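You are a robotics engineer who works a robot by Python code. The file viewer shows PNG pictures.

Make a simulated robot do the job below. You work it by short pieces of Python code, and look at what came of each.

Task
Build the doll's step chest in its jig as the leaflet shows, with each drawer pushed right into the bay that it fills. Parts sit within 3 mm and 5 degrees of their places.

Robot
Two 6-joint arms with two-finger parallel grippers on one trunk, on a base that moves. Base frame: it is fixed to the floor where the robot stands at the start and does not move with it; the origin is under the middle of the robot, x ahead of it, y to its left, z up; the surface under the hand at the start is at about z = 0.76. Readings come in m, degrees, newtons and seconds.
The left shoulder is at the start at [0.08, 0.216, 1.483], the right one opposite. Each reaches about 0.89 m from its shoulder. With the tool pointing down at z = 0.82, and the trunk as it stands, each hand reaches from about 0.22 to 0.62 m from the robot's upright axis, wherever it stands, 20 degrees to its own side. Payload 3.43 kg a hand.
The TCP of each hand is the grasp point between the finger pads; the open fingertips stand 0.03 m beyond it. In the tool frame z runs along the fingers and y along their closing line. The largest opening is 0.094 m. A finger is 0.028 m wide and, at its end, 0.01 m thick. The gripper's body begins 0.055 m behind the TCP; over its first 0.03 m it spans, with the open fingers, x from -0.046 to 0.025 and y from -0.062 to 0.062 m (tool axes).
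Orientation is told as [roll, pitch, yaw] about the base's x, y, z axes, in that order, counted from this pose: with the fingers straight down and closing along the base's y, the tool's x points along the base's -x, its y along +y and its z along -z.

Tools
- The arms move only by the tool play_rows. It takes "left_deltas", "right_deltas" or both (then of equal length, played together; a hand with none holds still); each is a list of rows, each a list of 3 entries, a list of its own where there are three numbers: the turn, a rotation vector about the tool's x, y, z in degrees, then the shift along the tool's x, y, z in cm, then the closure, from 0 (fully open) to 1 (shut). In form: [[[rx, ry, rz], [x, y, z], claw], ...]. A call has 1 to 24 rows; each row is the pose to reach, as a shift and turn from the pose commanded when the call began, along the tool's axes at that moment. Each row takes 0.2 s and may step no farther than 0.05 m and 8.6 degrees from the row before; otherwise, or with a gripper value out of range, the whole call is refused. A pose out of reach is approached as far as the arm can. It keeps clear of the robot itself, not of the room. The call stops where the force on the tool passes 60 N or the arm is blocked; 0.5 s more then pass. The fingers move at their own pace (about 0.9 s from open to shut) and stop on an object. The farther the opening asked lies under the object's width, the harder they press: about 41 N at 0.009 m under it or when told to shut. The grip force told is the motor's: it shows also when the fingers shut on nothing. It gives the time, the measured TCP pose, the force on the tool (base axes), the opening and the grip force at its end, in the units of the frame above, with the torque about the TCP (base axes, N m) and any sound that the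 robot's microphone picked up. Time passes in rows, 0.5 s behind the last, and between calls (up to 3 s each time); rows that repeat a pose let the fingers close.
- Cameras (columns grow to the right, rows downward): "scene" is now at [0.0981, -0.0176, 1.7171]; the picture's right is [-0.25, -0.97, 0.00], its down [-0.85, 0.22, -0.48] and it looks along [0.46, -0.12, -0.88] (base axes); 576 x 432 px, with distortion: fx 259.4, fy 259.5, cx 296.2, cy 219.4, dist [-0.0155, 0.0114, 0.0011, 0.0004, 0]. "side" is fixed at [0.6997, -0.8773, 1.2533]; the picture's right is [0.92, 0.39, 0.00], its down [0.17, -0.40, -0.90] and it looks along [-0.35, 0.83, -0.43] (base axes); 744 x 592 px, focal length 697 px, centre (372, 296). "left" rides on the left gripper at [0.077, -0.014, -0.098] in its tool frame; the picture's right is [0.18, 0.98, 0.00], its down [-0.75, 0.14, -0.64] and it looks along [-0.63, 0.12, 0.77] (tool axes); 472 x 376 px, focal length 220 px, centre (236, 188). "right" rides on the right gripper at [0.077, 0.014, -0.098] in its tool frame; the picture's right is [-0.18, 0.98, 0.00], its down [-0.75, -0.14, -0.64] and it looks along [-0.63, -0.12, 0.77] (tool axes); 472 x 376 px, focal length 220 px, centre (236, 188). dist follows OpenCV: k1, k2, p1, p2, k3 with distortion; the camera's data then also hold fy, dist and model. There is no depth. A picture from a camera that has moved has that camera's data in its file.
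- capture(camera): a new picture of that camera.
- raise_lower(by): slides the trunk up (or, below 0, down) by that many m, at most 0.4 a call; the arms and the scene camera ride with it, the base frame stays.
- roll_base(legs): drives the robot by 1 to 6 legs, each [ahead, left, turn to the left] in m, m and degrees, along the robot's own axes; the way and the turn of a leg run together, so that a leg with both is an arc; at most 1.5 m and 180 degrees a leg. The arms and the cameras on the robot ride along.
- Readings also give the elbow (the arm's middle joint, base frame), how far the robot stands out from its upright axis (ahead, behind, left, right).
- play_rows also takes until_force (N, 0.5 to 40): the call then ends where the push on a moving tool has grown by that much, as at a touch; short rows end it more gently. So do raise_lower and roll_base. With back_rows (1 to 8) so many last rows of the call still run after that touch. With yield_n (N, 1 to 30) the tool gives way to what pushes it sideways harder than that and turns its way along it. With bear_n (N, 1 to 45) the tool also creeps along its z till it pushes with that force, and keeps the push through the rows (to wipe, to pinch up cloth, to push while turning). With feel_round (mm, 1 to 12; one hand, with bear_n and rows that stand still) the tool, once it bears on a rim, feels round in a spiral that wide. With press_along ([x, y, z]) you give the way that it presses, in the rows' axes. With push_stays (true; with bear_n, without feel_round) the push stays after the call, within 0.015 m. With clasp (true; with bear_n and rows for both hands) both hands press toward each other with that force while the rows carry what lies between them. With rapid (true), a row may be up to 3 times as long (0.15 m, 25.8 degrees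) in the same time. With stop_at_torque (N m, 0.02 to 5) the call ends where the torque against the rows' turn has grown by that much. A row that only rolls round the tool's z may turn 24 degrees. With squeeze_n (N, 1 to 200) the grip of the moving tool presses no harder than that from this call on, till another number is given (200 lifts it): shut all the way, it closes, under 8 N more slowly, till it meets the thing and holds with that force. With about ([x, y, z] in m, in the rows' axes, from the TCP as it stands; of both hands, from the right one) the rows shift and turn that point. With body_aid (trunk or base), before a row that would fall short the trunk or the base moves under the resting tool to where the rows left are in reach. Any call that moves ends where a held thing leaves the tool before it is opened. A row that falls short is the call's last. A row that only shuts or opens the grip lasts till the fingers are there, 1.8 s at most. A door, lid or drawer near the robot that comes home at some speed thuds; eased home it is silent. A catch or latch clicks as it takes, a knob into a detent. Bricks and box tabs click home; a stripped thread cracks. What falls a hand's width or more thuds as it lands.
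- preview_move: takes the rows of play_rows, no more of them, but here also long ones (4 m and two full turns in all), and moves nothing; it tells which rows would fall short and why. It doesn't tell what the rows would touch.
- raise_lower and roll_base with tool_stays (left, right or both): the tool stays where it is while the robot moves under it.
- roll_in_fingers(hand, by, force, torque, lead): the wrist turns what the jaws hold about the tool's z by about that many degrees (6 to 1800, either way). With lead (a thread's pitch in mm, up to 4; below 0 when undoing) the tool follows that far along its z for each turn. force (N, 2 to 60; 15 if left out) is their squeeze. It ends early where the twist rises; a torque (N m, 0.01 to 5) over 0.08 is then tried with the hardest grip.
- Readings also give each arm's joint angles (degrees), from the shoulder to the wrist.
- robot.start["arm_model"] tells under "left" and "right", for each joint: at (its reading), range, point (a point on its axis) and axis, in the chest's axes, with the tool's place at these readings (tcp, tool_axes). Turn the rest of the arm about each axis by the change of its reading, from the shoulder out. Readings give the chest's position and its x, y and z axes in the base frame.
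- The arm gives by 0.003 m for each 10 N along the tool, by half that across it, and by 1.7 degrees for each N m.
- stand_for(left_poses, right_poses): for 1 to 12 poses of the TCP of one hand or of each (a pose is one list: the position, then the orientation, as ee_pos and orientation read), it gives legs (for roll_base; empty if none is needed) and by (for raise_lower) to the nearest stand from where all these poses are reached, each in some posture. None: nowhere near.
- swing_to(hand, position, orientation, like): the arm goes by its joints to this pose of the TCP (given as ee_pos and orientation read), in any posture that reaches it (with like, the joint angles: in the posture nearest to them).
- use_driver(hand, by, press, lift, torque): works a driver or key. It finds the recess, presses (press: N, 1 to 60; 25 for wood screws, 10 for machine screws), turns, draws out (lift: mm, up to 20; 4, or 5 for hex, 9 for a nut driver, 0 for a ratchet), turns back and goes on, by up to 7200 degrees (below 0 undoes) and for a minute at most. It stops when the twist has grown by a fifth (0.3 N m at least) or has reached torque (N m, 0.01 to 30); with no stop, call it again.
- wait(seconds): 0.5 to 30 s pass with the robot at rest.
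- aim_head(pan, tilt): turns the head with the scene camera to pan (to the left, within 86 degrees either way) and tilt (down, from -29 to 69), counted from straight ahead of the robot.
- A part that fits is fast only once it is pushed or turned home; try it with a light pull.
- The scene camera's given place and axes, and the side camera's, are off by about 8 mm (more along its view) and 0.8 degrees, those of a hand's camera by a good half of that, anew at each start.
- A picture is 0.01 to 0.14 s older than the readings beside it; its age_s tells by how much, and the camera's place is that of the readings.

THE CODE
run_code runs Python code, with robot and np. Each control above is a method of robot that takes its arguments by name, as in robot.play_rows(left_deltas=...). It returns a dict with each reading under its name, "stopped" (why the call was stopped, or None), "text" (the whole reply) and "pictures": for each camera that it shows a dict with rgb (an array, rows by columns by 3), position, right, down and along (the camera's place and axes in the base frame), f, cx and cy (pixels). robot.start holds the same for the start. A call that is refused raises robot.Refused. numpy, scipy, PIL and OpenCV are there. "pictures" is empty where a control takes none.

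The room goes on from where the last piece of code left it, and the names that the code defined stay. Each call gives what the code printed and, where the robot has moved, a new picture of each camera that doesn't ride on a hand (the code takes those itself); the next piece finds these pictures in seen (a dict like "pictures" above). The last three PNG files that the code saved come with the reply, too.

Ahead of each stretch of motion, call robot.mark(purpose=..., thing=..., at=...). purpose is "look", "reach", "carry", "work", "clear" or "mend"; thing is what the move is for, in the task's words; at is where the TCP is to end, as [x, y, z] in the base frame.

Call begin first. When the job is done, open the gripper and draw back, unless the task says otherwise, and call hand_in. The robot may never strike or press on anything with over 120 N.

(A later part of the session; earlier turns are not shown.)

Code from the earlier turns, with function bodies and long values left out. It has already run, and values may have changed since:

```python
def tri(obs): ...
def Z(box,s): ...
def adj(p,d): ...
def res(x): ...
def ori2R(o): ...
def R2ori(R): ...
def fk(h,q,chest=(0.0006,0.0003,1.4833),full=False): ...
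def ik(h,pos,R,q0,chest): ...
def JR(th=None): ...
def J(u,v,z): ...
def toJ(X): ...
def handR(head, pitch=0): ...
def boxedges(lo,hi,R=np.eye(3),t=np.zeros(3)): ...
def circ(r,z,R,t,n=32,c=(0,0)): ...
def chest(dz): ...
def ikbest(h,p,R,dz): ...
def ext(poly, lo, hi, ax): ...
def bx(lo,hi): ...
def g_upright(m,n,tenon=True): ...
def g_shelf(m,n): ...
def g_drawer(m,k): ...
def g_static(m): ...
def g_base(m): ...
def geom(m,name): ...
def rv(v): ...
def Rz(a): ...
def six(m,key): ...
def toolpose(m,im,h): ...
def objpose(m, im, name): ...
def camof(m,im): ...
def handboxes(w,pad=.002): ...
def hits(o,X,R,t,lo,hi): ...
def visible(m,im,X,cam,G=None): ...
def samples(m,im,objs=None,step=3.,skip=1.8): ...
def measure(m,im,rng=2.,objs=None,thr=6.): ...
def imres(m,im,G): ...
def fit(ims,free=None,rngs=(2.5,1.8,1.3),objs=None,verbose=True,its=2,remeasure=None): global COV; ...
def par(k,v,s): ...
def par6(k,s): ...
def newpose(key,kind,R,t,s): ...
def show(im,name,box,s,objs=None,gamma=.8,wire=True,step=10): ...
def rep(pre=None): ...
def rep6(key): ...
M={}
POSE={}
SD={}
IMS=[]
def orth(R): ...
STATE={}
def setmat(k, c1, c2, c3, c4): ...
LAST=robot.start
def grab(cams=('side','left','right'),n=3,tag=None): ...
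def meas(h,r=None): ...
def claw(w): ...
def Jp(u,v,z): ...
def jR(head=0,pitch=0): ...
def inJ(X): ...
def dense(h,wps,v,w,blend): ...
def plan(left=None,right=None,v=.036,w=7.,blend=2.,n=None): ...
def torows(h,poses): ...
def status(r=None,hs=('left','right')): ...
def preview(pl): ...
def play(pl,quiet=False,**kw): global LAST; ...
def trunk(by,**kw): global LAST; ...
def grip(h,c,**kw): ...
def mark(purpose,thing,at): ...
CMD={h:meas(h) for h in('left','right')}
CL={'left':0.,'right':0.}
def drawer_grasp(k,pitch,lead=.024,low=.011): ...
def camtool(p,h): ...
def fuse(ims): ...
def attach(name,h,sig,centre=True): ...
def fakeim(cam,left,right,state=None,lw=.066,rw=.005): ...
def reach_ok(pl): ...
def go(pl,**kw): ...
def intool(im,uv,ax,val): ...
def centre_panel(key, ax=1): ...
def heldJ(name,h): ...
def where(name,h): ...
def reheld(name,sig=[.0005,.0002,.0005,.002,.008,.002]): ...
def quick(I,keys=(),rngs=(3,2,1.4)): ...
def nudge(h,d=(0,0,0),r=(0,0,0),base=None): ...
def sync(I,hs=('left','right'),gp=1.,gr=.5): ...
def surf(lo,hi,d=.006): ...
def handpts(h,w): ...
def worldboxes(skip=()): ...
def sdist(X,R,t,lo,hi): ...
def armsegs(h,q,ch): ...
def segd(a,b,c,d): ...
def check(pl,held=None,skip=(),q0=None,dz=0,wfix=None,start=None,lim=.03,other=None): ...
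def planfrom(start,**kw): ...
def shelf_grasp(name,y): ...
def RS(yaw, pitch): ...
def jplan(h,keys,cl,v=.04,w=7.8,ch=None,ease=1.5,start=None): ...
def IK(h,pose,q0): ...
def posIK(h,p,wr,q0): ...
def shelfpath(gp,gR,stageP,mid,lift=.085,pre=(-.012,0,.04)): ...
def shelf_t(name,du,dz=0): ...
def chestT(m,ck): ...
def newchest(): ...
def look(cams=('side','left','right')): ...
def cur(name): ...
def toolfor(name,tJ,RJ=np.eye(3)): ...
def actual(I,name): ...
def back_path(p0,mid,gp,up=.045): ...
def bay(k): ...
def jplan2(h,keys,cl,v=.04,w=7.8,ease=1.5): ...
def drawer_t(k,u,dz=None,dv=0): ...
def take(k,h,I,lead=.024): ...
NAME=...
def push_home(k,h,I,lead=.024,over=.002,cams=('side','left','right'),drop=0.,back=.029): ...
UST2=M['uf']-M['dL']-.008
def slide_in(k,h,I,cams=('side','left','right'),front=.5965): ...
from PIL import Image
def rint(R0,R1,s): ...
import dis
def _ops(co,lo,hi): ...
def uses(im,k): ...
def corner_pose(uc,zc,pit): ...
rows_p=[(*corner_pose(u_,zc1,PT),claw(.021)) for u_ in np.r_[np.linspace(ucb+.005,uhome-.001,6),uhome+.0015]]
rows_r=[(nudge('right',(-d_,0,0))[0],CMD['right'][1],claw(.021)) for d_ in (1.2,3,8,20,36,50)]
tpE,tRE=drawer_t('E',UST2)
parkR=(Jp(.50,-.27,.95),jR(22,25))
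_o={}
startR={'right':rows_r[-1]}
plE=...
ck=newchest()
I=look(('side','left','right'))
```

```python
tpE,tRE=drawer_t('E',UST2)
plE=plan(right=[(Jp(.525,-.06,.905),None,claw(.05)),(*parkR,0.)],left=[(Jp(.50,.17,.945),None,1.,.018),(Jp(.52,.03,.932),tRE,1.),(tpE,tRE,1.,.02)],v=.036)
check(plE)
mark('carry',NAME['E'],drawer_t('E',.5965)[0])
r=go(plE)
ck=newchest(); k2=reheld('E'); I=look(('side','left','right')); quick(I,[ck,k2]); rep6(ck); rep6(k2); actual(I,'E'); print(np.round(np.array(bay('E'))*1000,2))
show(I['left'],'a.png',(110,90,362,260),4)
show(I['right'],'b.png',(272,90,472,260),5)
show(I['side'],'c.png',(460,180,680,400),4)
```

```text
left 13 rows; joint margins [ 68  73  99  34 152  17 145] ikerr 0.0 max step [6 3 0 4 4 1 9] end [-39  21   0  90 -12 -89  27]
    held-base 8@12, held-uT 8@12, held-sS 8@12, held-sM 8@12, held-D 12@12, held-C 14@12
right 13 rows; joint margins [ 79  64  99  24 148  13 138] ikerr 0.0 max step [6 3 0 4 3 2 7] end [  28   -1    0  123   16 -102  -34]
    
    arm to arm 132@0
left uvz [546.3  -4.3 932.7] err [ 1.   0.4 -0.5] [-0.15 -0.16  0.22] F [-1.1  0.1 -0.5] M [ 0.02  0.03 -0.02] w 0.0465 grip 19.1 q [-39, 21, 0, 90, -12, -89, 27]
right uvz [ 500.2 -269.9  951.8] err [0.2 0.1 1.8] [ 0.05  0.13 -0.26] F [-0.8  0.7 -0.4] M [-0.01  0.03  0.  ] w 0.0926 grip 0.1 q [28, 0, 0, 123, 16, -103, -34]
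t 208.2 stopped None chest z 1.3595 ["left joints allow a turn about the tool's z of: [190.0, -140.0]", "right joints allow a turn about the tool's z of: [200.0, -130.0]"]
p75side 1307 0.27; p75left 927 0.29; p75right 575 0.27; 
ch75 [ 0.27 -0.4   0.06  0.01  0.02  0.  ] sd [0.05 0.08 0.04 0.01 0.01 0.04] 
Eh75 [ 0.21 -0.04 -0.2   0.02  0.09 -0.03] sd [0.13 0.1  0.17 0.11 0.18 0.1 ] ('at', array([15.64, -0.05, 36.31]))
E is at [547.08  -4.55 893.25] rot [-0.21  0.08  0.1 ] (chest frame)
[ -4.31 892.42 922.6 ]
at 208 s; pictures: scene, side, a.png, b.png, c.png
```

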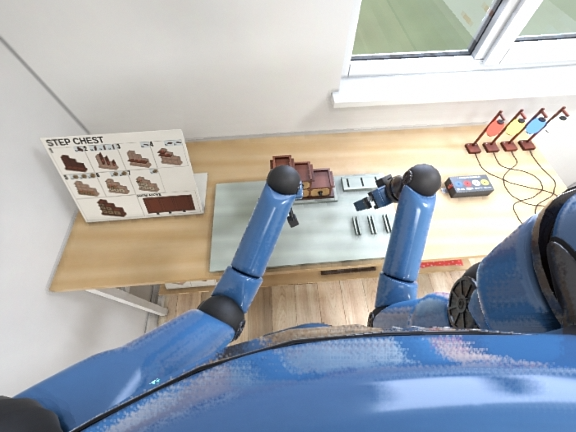

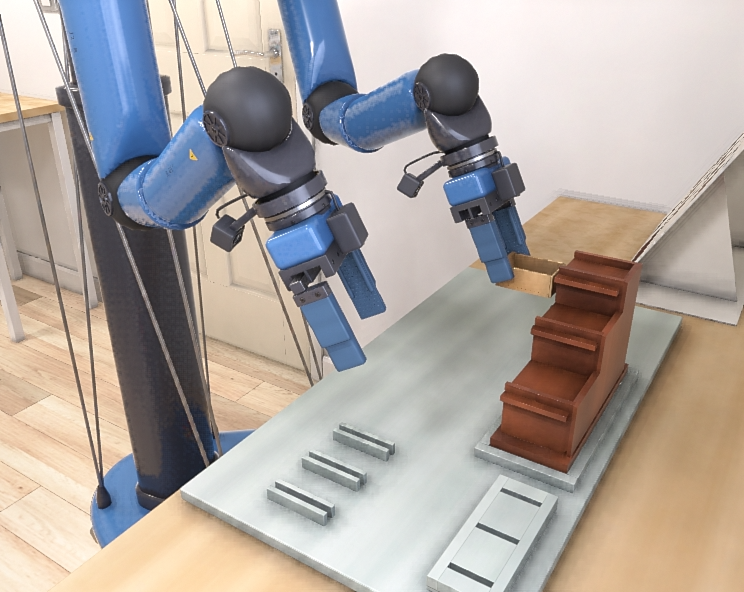

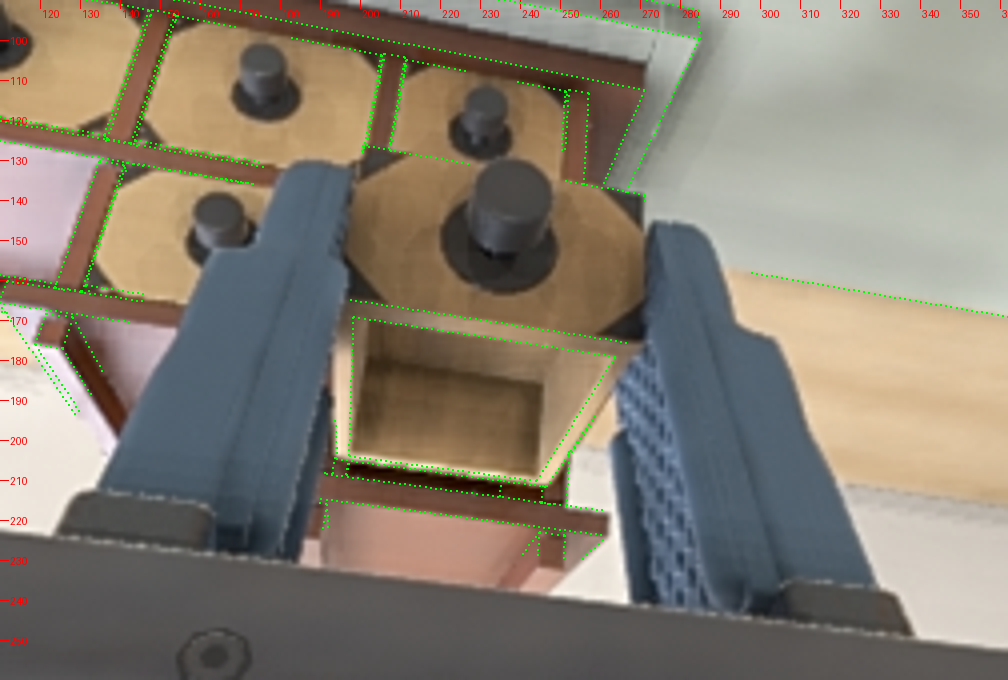

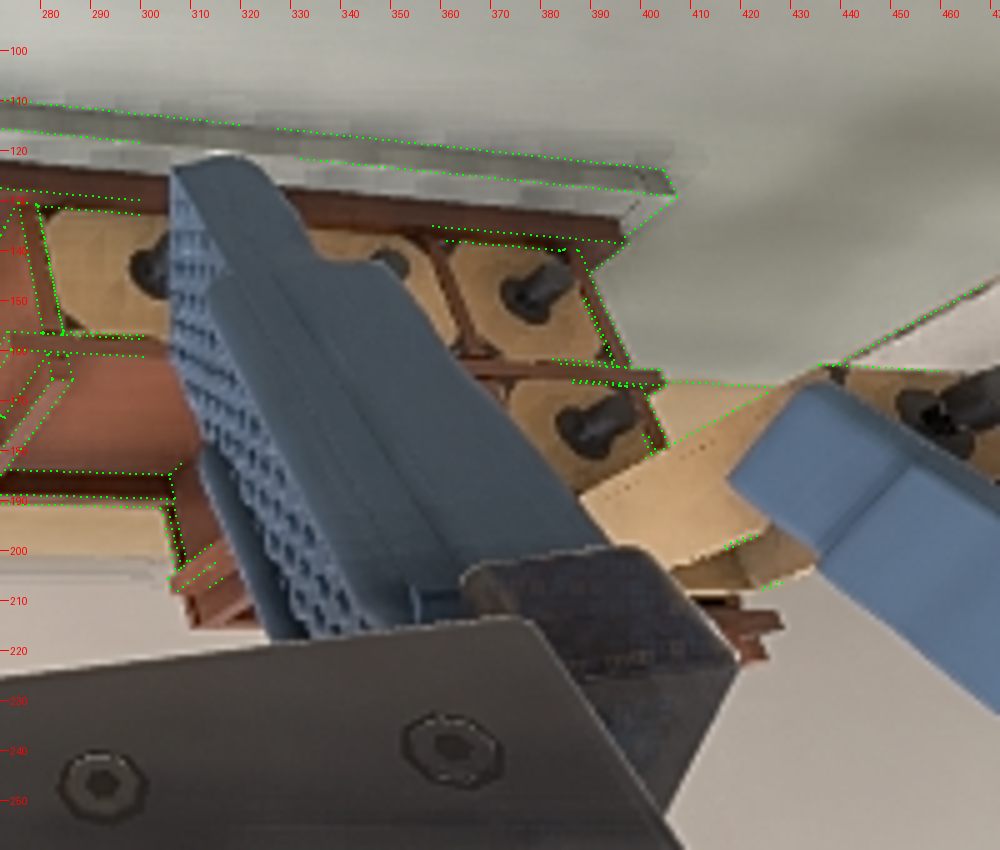

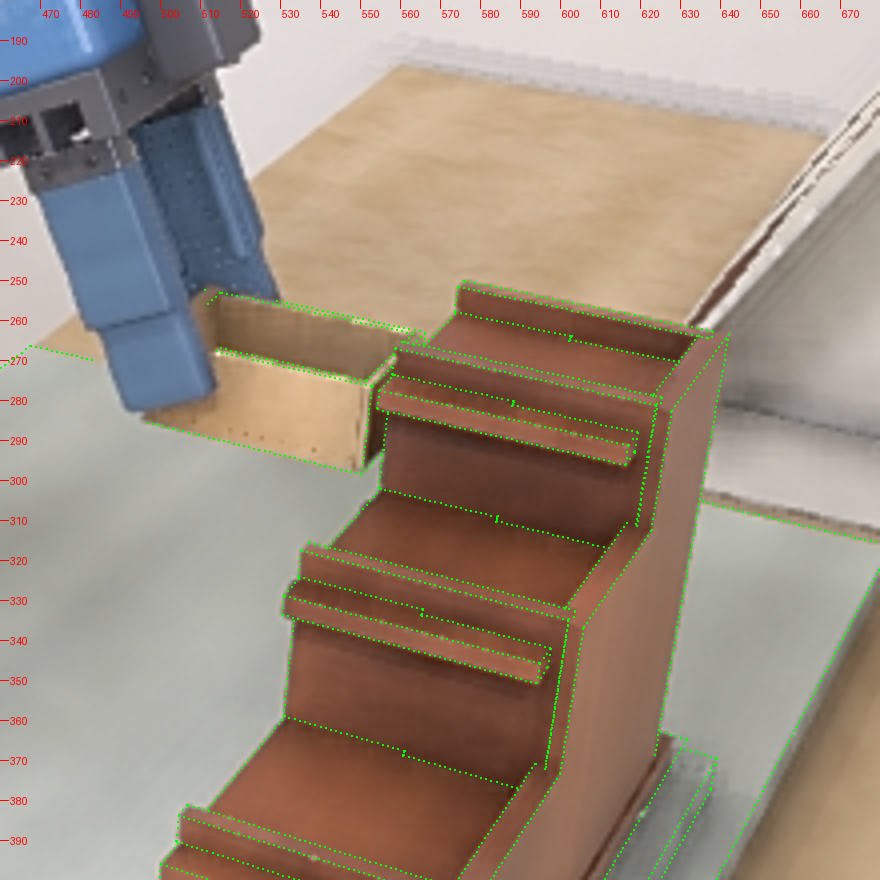

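```python
check(plan(left=[(*drawer_t('E',.5965),1.)],v=.01))
I,ok=slide_in('E','left',I); print(ok)
show(I['left'],'a.png',(110,90,362,260),4)
show(I['side'],'c.png',(460,180,680,400),4)
```

```text
left 7 rows; joint margins [ 68  88  99  57 152  26 145] ikerr 0.0 max step [1 1 0 2 0 1 0] end [-36  28   0  79 -11 -84  25]
    held-uT 1@6, held-sS 1@6, held-sM 1@6, held-base 1@1, fingers-base 3@6, fingers-uT 3@6, fingers-sS 7@6, held-D 9@1, held-C 12@1, fingers-sM 19@6, fingers-C 26@6, fingers-D 26@6
    arm to arm 157@0
left sync [ 0.59 -0.12 -0.29] [-0.18 -0.01  0.09]
left uvz [558.3  -5.3 933.2] err [-0.4 -0.6  0.1] [-0.28  0.03  0.19] F [ 0.3 -0.1 -1.4] M [-0.02 -0.    0.  ] w 0.0465 grip 19.3 q [-38, 23, 0, 88, -12, -88, 26]
t 209.4 stopped None chest z 1.3595 ["left joints allow a turn about the tool's z of: [190.0, -140.0]"]
p76side 1286 0.26; p76left 972 0.29; p76right 574 0.26; 
ch76 [ 0.26 -0.42  0.07  0.01  0.02 -0.01] sd [0.05 0.08 0.04 0.01 0.01 0.03] 
E is at [560.35  -4.78 893.89] rot [-0.23 -0.06  0.28] (chest frame)
left sync [ 0.6  -0.36  0.37] [-0.19  0.07  0.21]
left uvz [594.9  -5.8 932.6] err [-0.5 -1.  -0.4] [ 0.05 -0.   -0.17] F [ 0.5  0.5 -1. ] M [-0.01  0.03  0.03] w 0.0465 grip 19.0 q [-36, 28, 0, 79, -11, -85, 25]
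t 211.5 stopped None chest z 1.3595 ["left joints allow a turn about the tool's z of: [190.0, -140.0]"]
p77side 1267 0.27; p77left 1194 0.32; p77right 569 0.28; 
ch77 [ 0.25 -0.34  0.05  0.02  0.02  0.01] sd [0.05 0.08 0.04 0.01 0.01 0.03] 
E is at [596.92  -4.79 893.72] rot [ 0.06  0.06 -0.16] (chest frame)
True
at 211 s; pictures: scene, side, a.png, c.png
```

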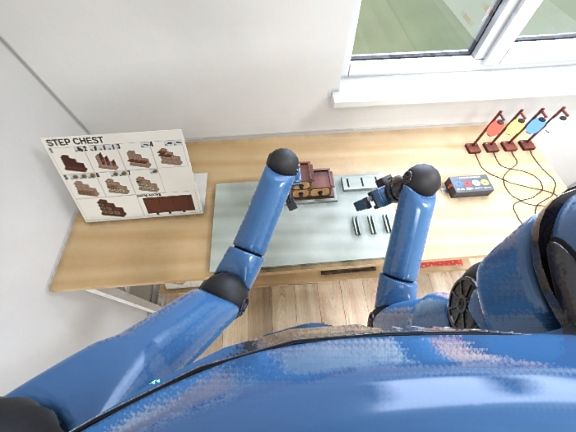

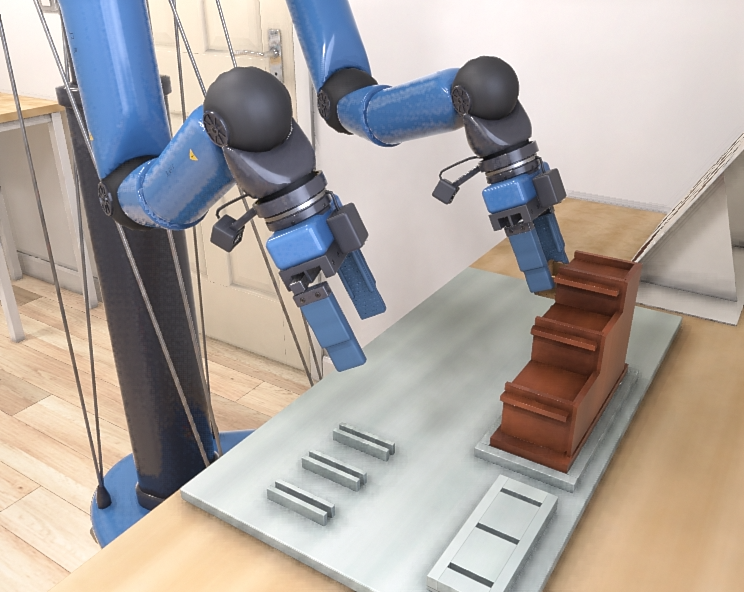

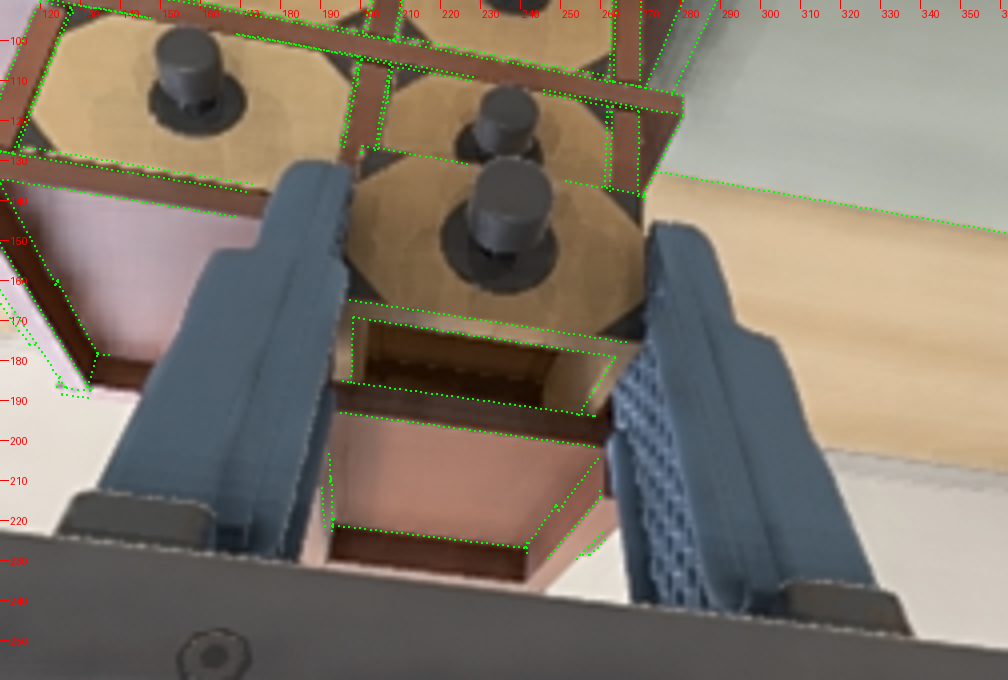

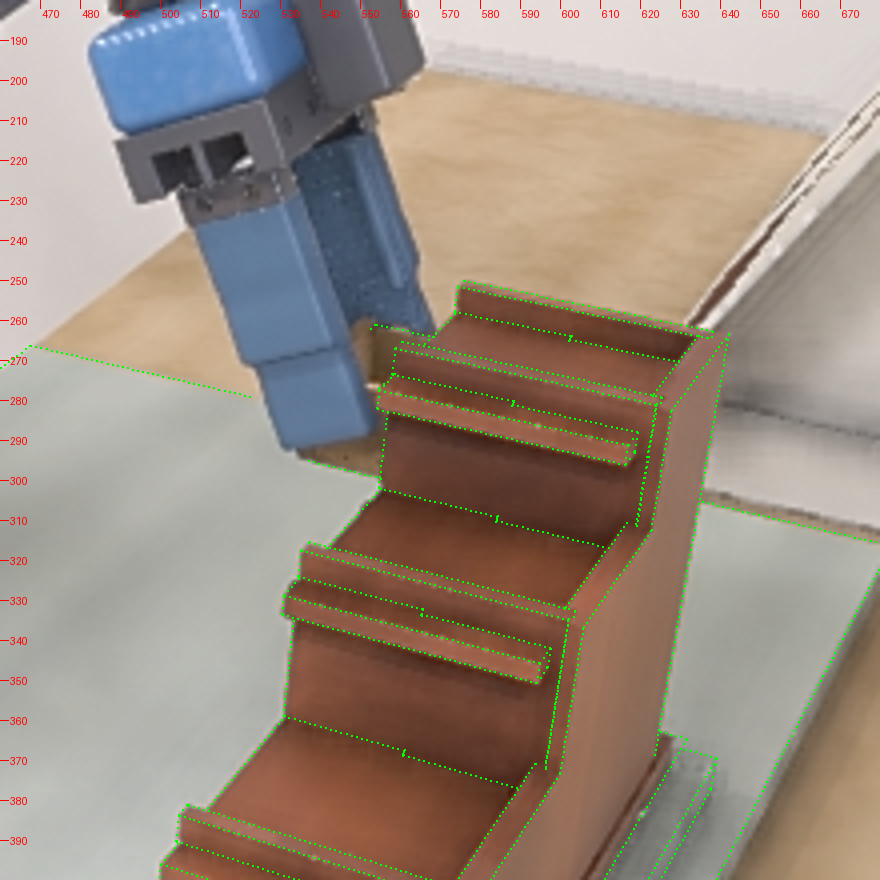

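```python
I=push_home('E','left',I,lead=.0252,over=.0012,drop=.004)
_R,_t=toolpose(M,I['left'],'left'); print(np.round(inJ(_t-CMD['left'][0])*1000,2), np.round(inJ(_t+_R@[-.014,0,.03])*1000,2))
show(I['left'],'a.png',(110,70,362,240),4)
show(I['side'],'c.png',(460,180,680,400),4)
```

```text
left sync [ 0.47 -0.38  0.28] [ 0.05 -0.02 -0.13]
E is at [596.92  -4.79 893.72] rot [ 0.06  0.06 -0.16] (chest frame)
left uvz [599.3  -4.3 929.4] err [-1.5  0.1  0.2] [ 0.03  0.1  -0.13] F [-2.6  0.4  0.2] M [0.   0.03 0.03] w 0.0214 grip 0.1 q [-36, 29, 0, 78, -11, -84, 25]
t 217.6 stopped None chest z 1.3595 ["left joints allow a turn about the tool's z of: [190.0, -140.0]"]
p78side 1257 0.3; p78left 1104 0.31; p78right 559 0.26; 
ch78 [ 0.6  -0.28  0.09  0.02  0.02 -0.05] sd [0.05 0.08 0.04 0.01 0.01 0.03] 
E is at [625.17  -4.31 892.52] rot [-0.    0.03  0.  ] (chest frame)
[-0.59  0.57 -0.27] [625.68  -3.91 907.74]
at 218 s; pictures: scene, side, a.png, c.png
```

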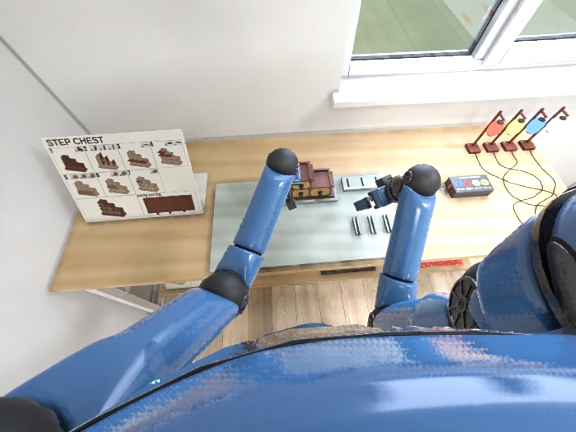

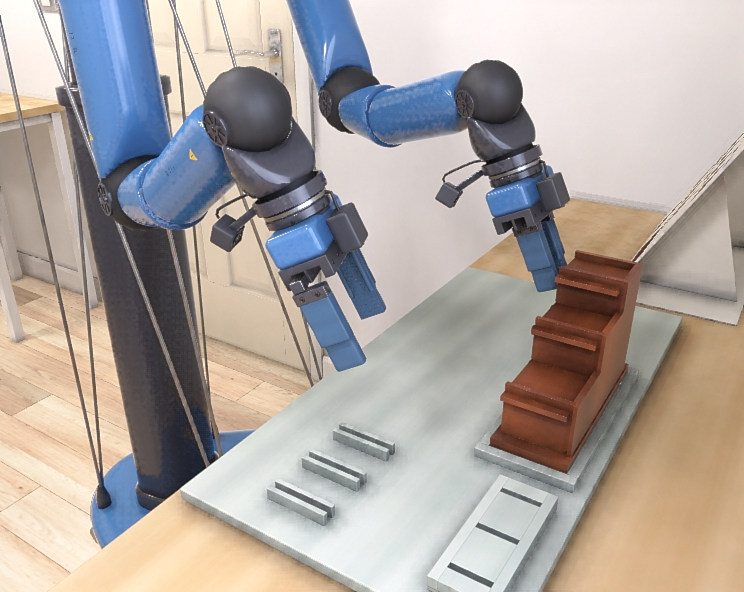

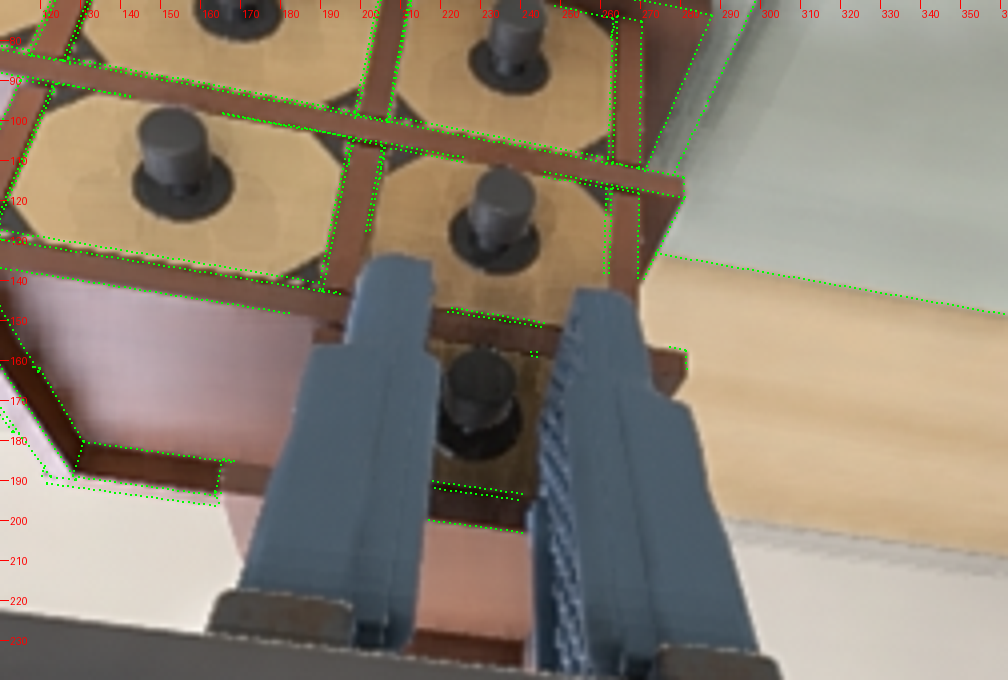

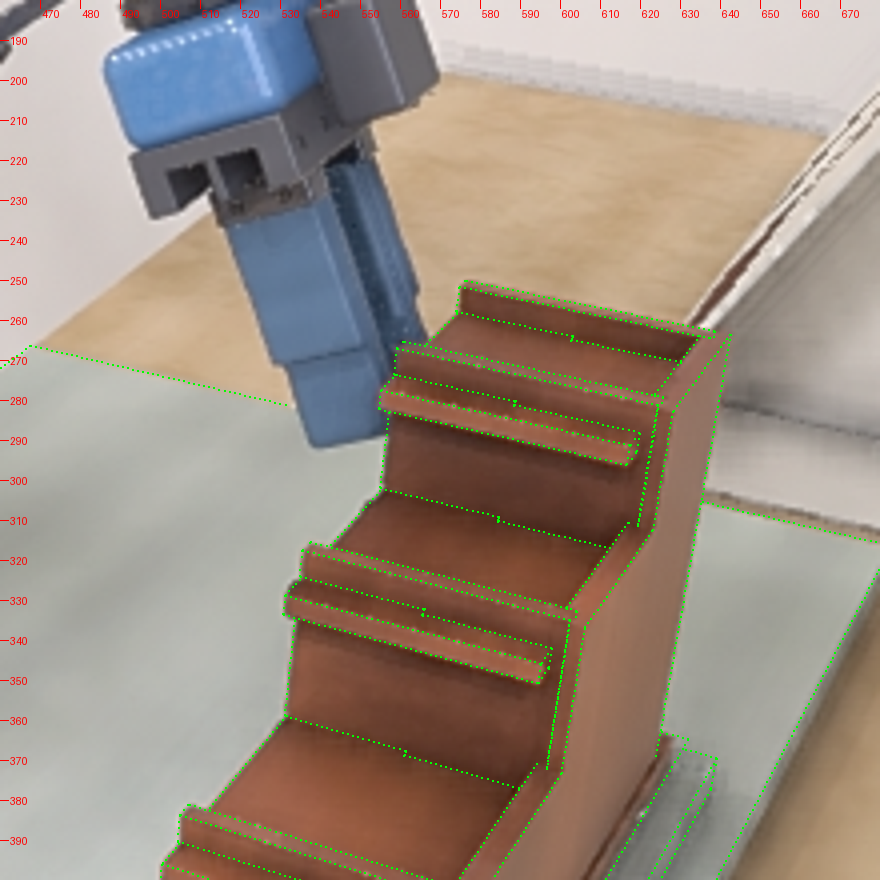

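```python
rows_l=[(nudge('left',(-d_,0,0))[0],CMD['left'][1],claw(.021)) for d_ in (1.2,3,8,20)]
endL=Jp(.505,-.004,.965)
rows_l+=planfrom({'left':rows_l[-1]},left=[(nudge('left',(-45,0,6))[0],None,claw(.045)),(endL,None,0.)],v=.028)['left']
check({'left':rows_l},skip=('E',))
mark('clear',NAME['E'],endL)
r=go({'left':rows_l})
ck=newchest(); _keys=[ck]
for k_ in 'ABCDEF':
    v_,f_,c_=bay(k_); newpose(k_+'9','chest',np.eye(3),[M['ku0']-M['dL'],v_,f_],[.003,.001,.001,.01,.01,.012]); STATE[k_]=k_+'9'; _keys.append(k_+'9')
I=look(('side','left','right','scene')); quick(I,_keys,rngs=(4,2.5,1.4)); rep6(ck)
for k_ in 'BFADCE': actual(I,k_); print('   bay',np.round(np.array(bay(k_))*1000,2), 'sd u',round(SD[k_+'9.0']*1000,2))
show(I['left'],'a.png',(60,50,330,240),4,wire=False)
show(I['left'],'b.png',(60,50,330,240),4)
show(I['scene'],'c.png',(240,130,360,230),8,wire=False)
```

```text
left 10 rows; joint margins [ 66  84  99  45 151  18 145] ikerr 0.0 max step [1 2 0 5 0 3 0] end [-41  18   0 102 -13 -97  27]
    fingers-base 3@0, fingers-uT 3@0, fingers-sS 5@0, fingers-sM 13@0, fingers-D 21@0, fingers-C 23@0
    arm to arm 156@8
left uvz [503.8  -2.2 965.3] err [-1.2  1.8  0.3] [-0.06  0.1  -0.07] F [1.3 0.1 0. ] M [ 0.   -0.01  0.01] w 0.0936 grip 0.0 q [-41, 18, 0, 102, -13, -98, 27]
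t 220.0 stopped None chest z 1.3595 ["left joints allow a turn about the tool's z of: [200.0, -140.0]"]
p79side 1265 0.27; p79left 847 0.26; p79right 579 0.27; p79scene 184 0.22; 
ch79 [ 0.29 -0.32  0.08  0.02  0.02 -0.04] sd [0.05 0.09 0.04 0.01 0.01 0.04] 
B is at [624.78  -4.32 796.83] rot [ 0.03 -0.04 -0.04] (chest frame)
   bay [ -4.31 796.75 842.5 ] sd u 0.81
F is at [624.78 -63.36 796.79] rot [-0.03  0.03  0.05] (chest frame)
   bay [-63.28 796.75 842.5 ] sd u 0.99
A is at [ 624.55 -132.61  797.  ] rot [ 0.01 -0.   -0.05] (chest frame)
   bay [-132.31  796.75  842.5 ] sd u 0.74
D is at [624.95  -4.2  848.68] rot [ 0.01 -0.01  0.02] (chest frame)
   bay [ -4.31 848.38 886.54] sd u 1.18
C is at [625.07 -63.49 848.54] rot [0.02 0.03 0.01] (chest frame)
   bay [-63.28 848.38 886.54] sd u 1.57
E is at [625.3   -4.36 892.55] rot [ 0.02  0.02 -0.01] (chest frame)
   bay [ -4.31 892.42 922.6 ] sd u 1.84
at 220 s; pictures: scene, side, a.png, b.png, c.png
```

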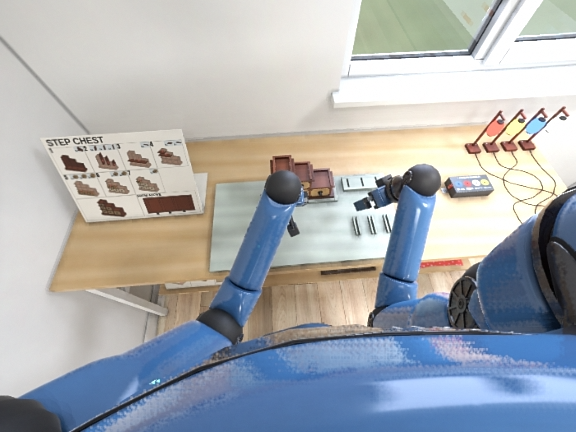

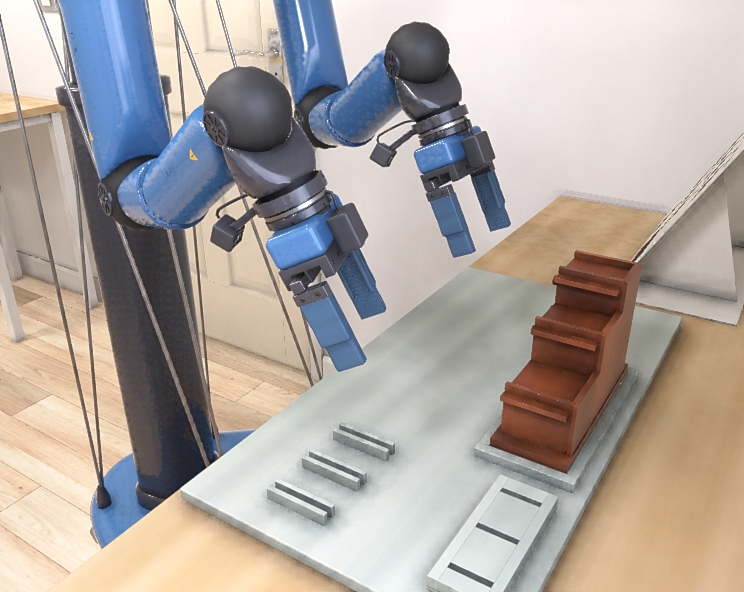

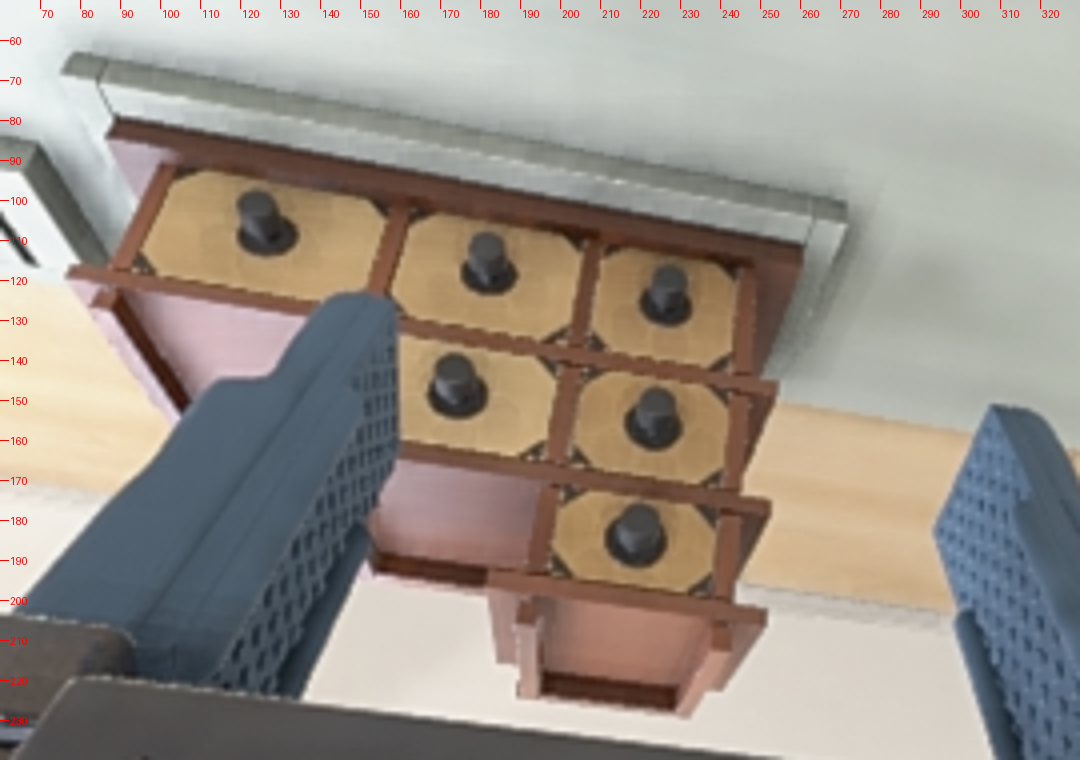

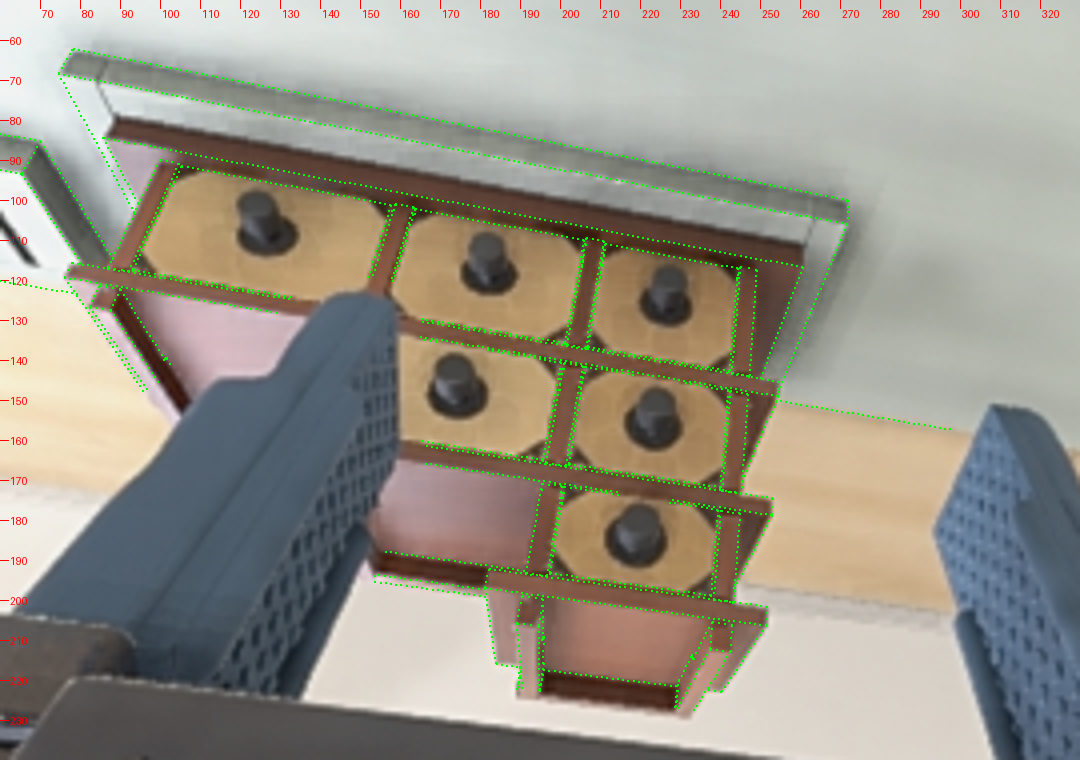

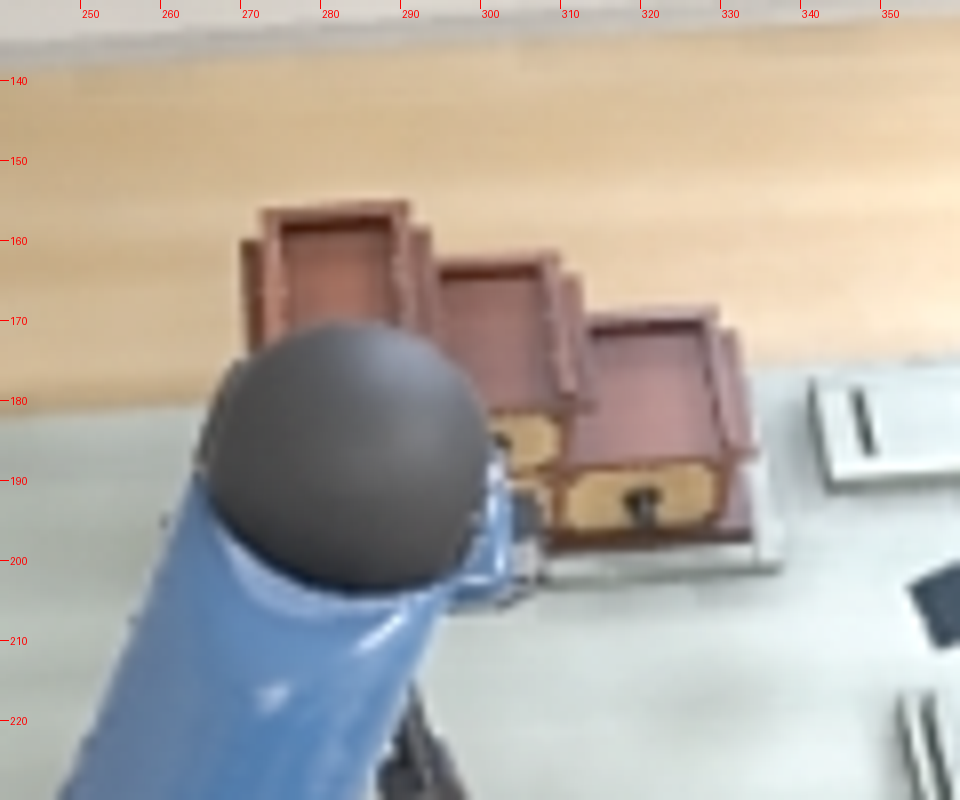

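```python
_ks=[]
for k_ in ['uT','uM','uS','sL','sM','sS']:
    kind_,Rn_,tn_=POSE[STATE[k_]]; R_,t_=actual(I,k_)
    newpose(k_+'9','chest',R_,t_,[.002,.001,.001,.01,.01,.01]); _ks.append(k_+'9')
for k_ in ['uT','uM','uS','sL','sM','sS']: STATE[k_]=k_+'9'
I=look(('side','left','right','scene')); quick(I,_ks,rngs=(3,2,1.4))
for k_ in ['uT','uM','uS','sL','sM','sS']: actual(I,k_)
print({k_:round(M[k_]*1000,2) for k_ in ['vL','v1','v2','v3','uf','zb']})
# leaflet as the left hand's camera saw it earlier
_c=[im for im in IMS if im['cam']=='left' and im['pk']=='p69'][0]
_sc=I['scene']['p']['rgb']
Image.fromarray(_sc[130:230,35:215]).resize((1260,700),Image.LANCZOS).save('a.png')
Image.fromarray(np.ascontiguousarray(I['left']['p']['rgb'][40:250,50:472][::-1,::-1])).resize((1266,630),Image.LANCZOS).save('b.png')
_s0=robot.start['pictures']['side']['rgb']; _c0=robot.start['pictures']['scene']['rgb']
_top=np.hstack([_c0,_sc]); Image.fromarray(_top).save('c.png')
print(LAST['left_width'],LAST['right_width'])
```

```text
uT is at [623.74 -31.23 796.74] rot [-0.05 -0.02  0.13] (chest frame)
uM is at [623.97 -95.02 796.83] rot [-0.09 -0.03 -0.17] (chest frame)
uS is at [ 623.72 -169.29  796.91] rot [-0.11  0.01  0.19] (chest frame)
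sL is at [623.85  22.47 845.61] rot [-0.   -0.24  0.05] (chest frame)
sM is at [623.8   22.41 889.56] rot [-0.05 -0.12  0.09] (chest frame)
sS is at [623.83  22.47 925.45] rot [-0.17 -0.32 -0.06] (chest frame)
p80side 1265 0.25; p80left 857 0.24; p80right 564 0.25; p80scene 182 0.23; 
uT is at [623.82 -31.25 796.7 ] rot [0.18 0.08 0.07] (chest frame)
uM is at [624.11 -95.22 796.65] rot [ 0.08 -0.06 -0.12] (chest frame)
uS is at [ 623.99 -169.3   796.92] rot [0.11 0.13 0.13] (chest frame)
sL is at [624.34  22.46 845.51] rot [-0.08 -0.19 -0.09] (chest frame)
sM is at [623.99  22.28 889.65] rot [-0.07 -0.11  0.02] (chest frame)
sS is at [623.88  22.65 925.7 ] rot [ 0.04 -0.13 -0.11] (chest frame)
{'vL': np.float64(22.55), 'v1': np.float64(-31.36), 'v2': np.float64(-95.4), 'v3': np.float64(-169.43), 'uf': np.float64(623.92), 'zb': np.float64(796.75)}
0.0936 0.0926
at 220 s; pictures: a.png, b.png, c.png
```

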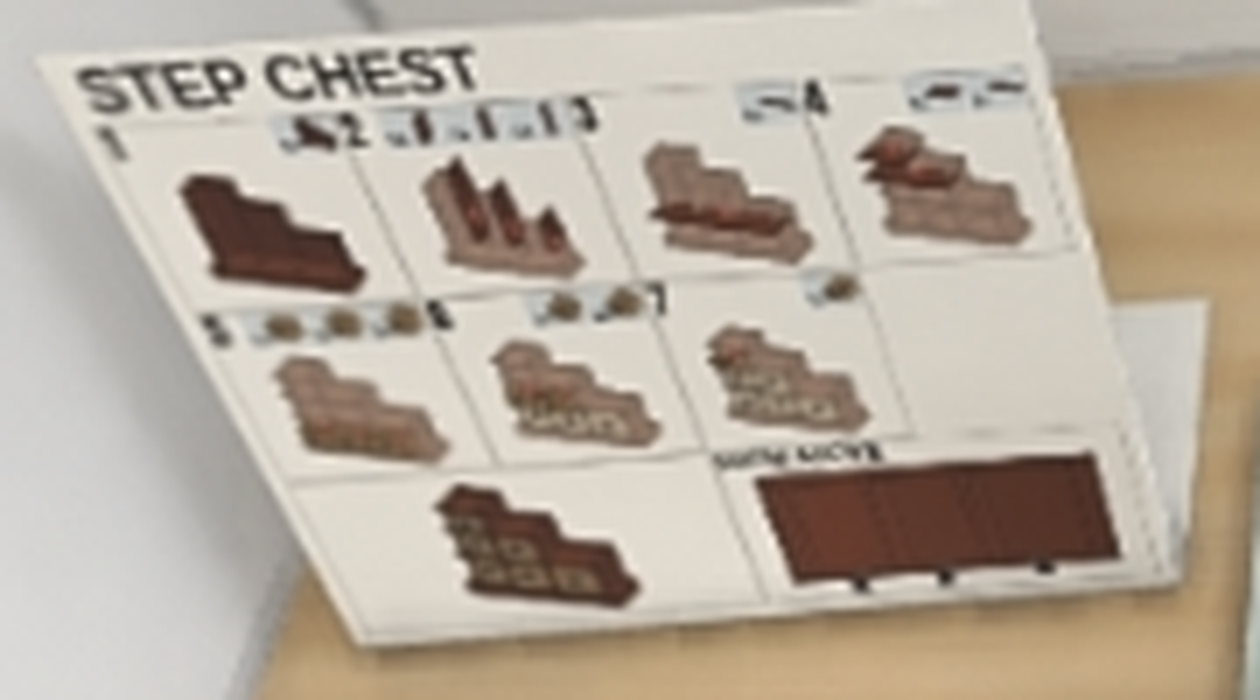

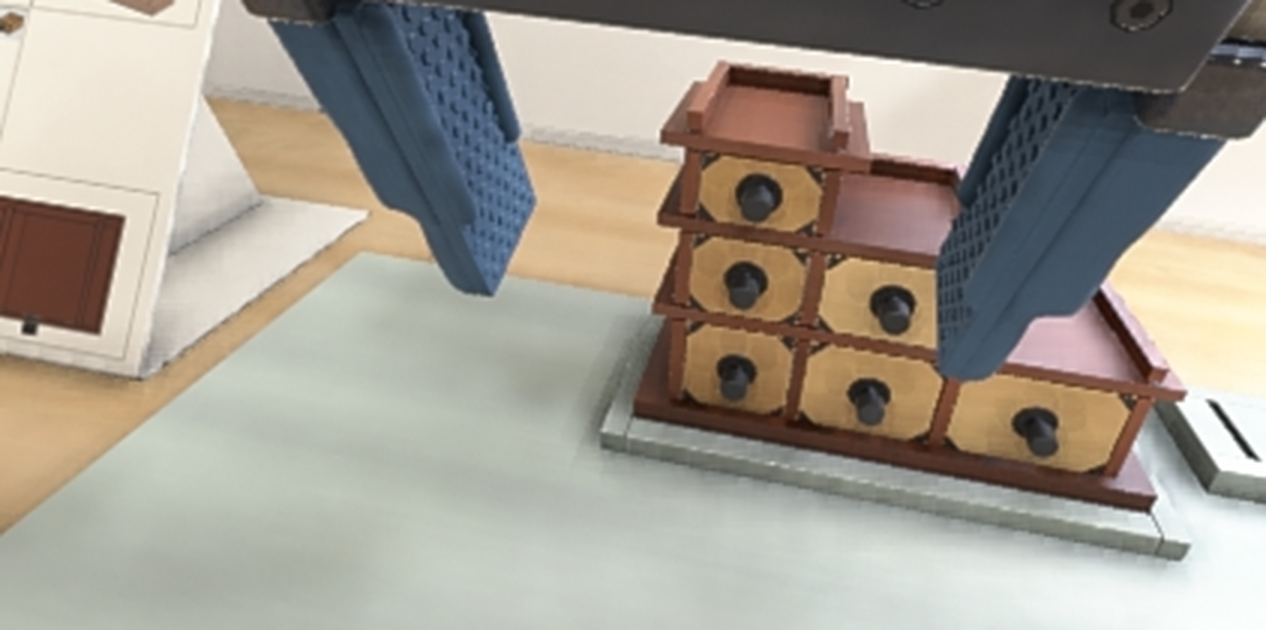

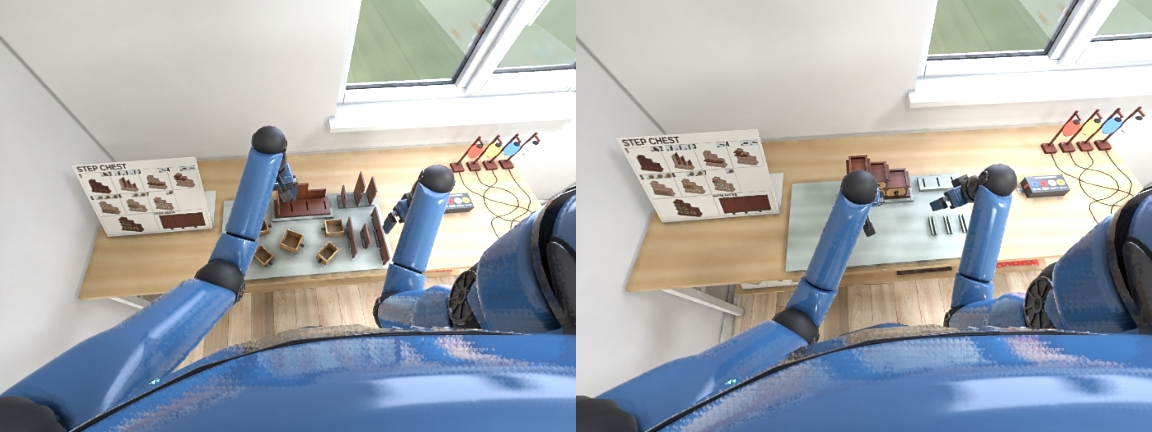

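Request:
hand_in()

```text
Handed in.
```

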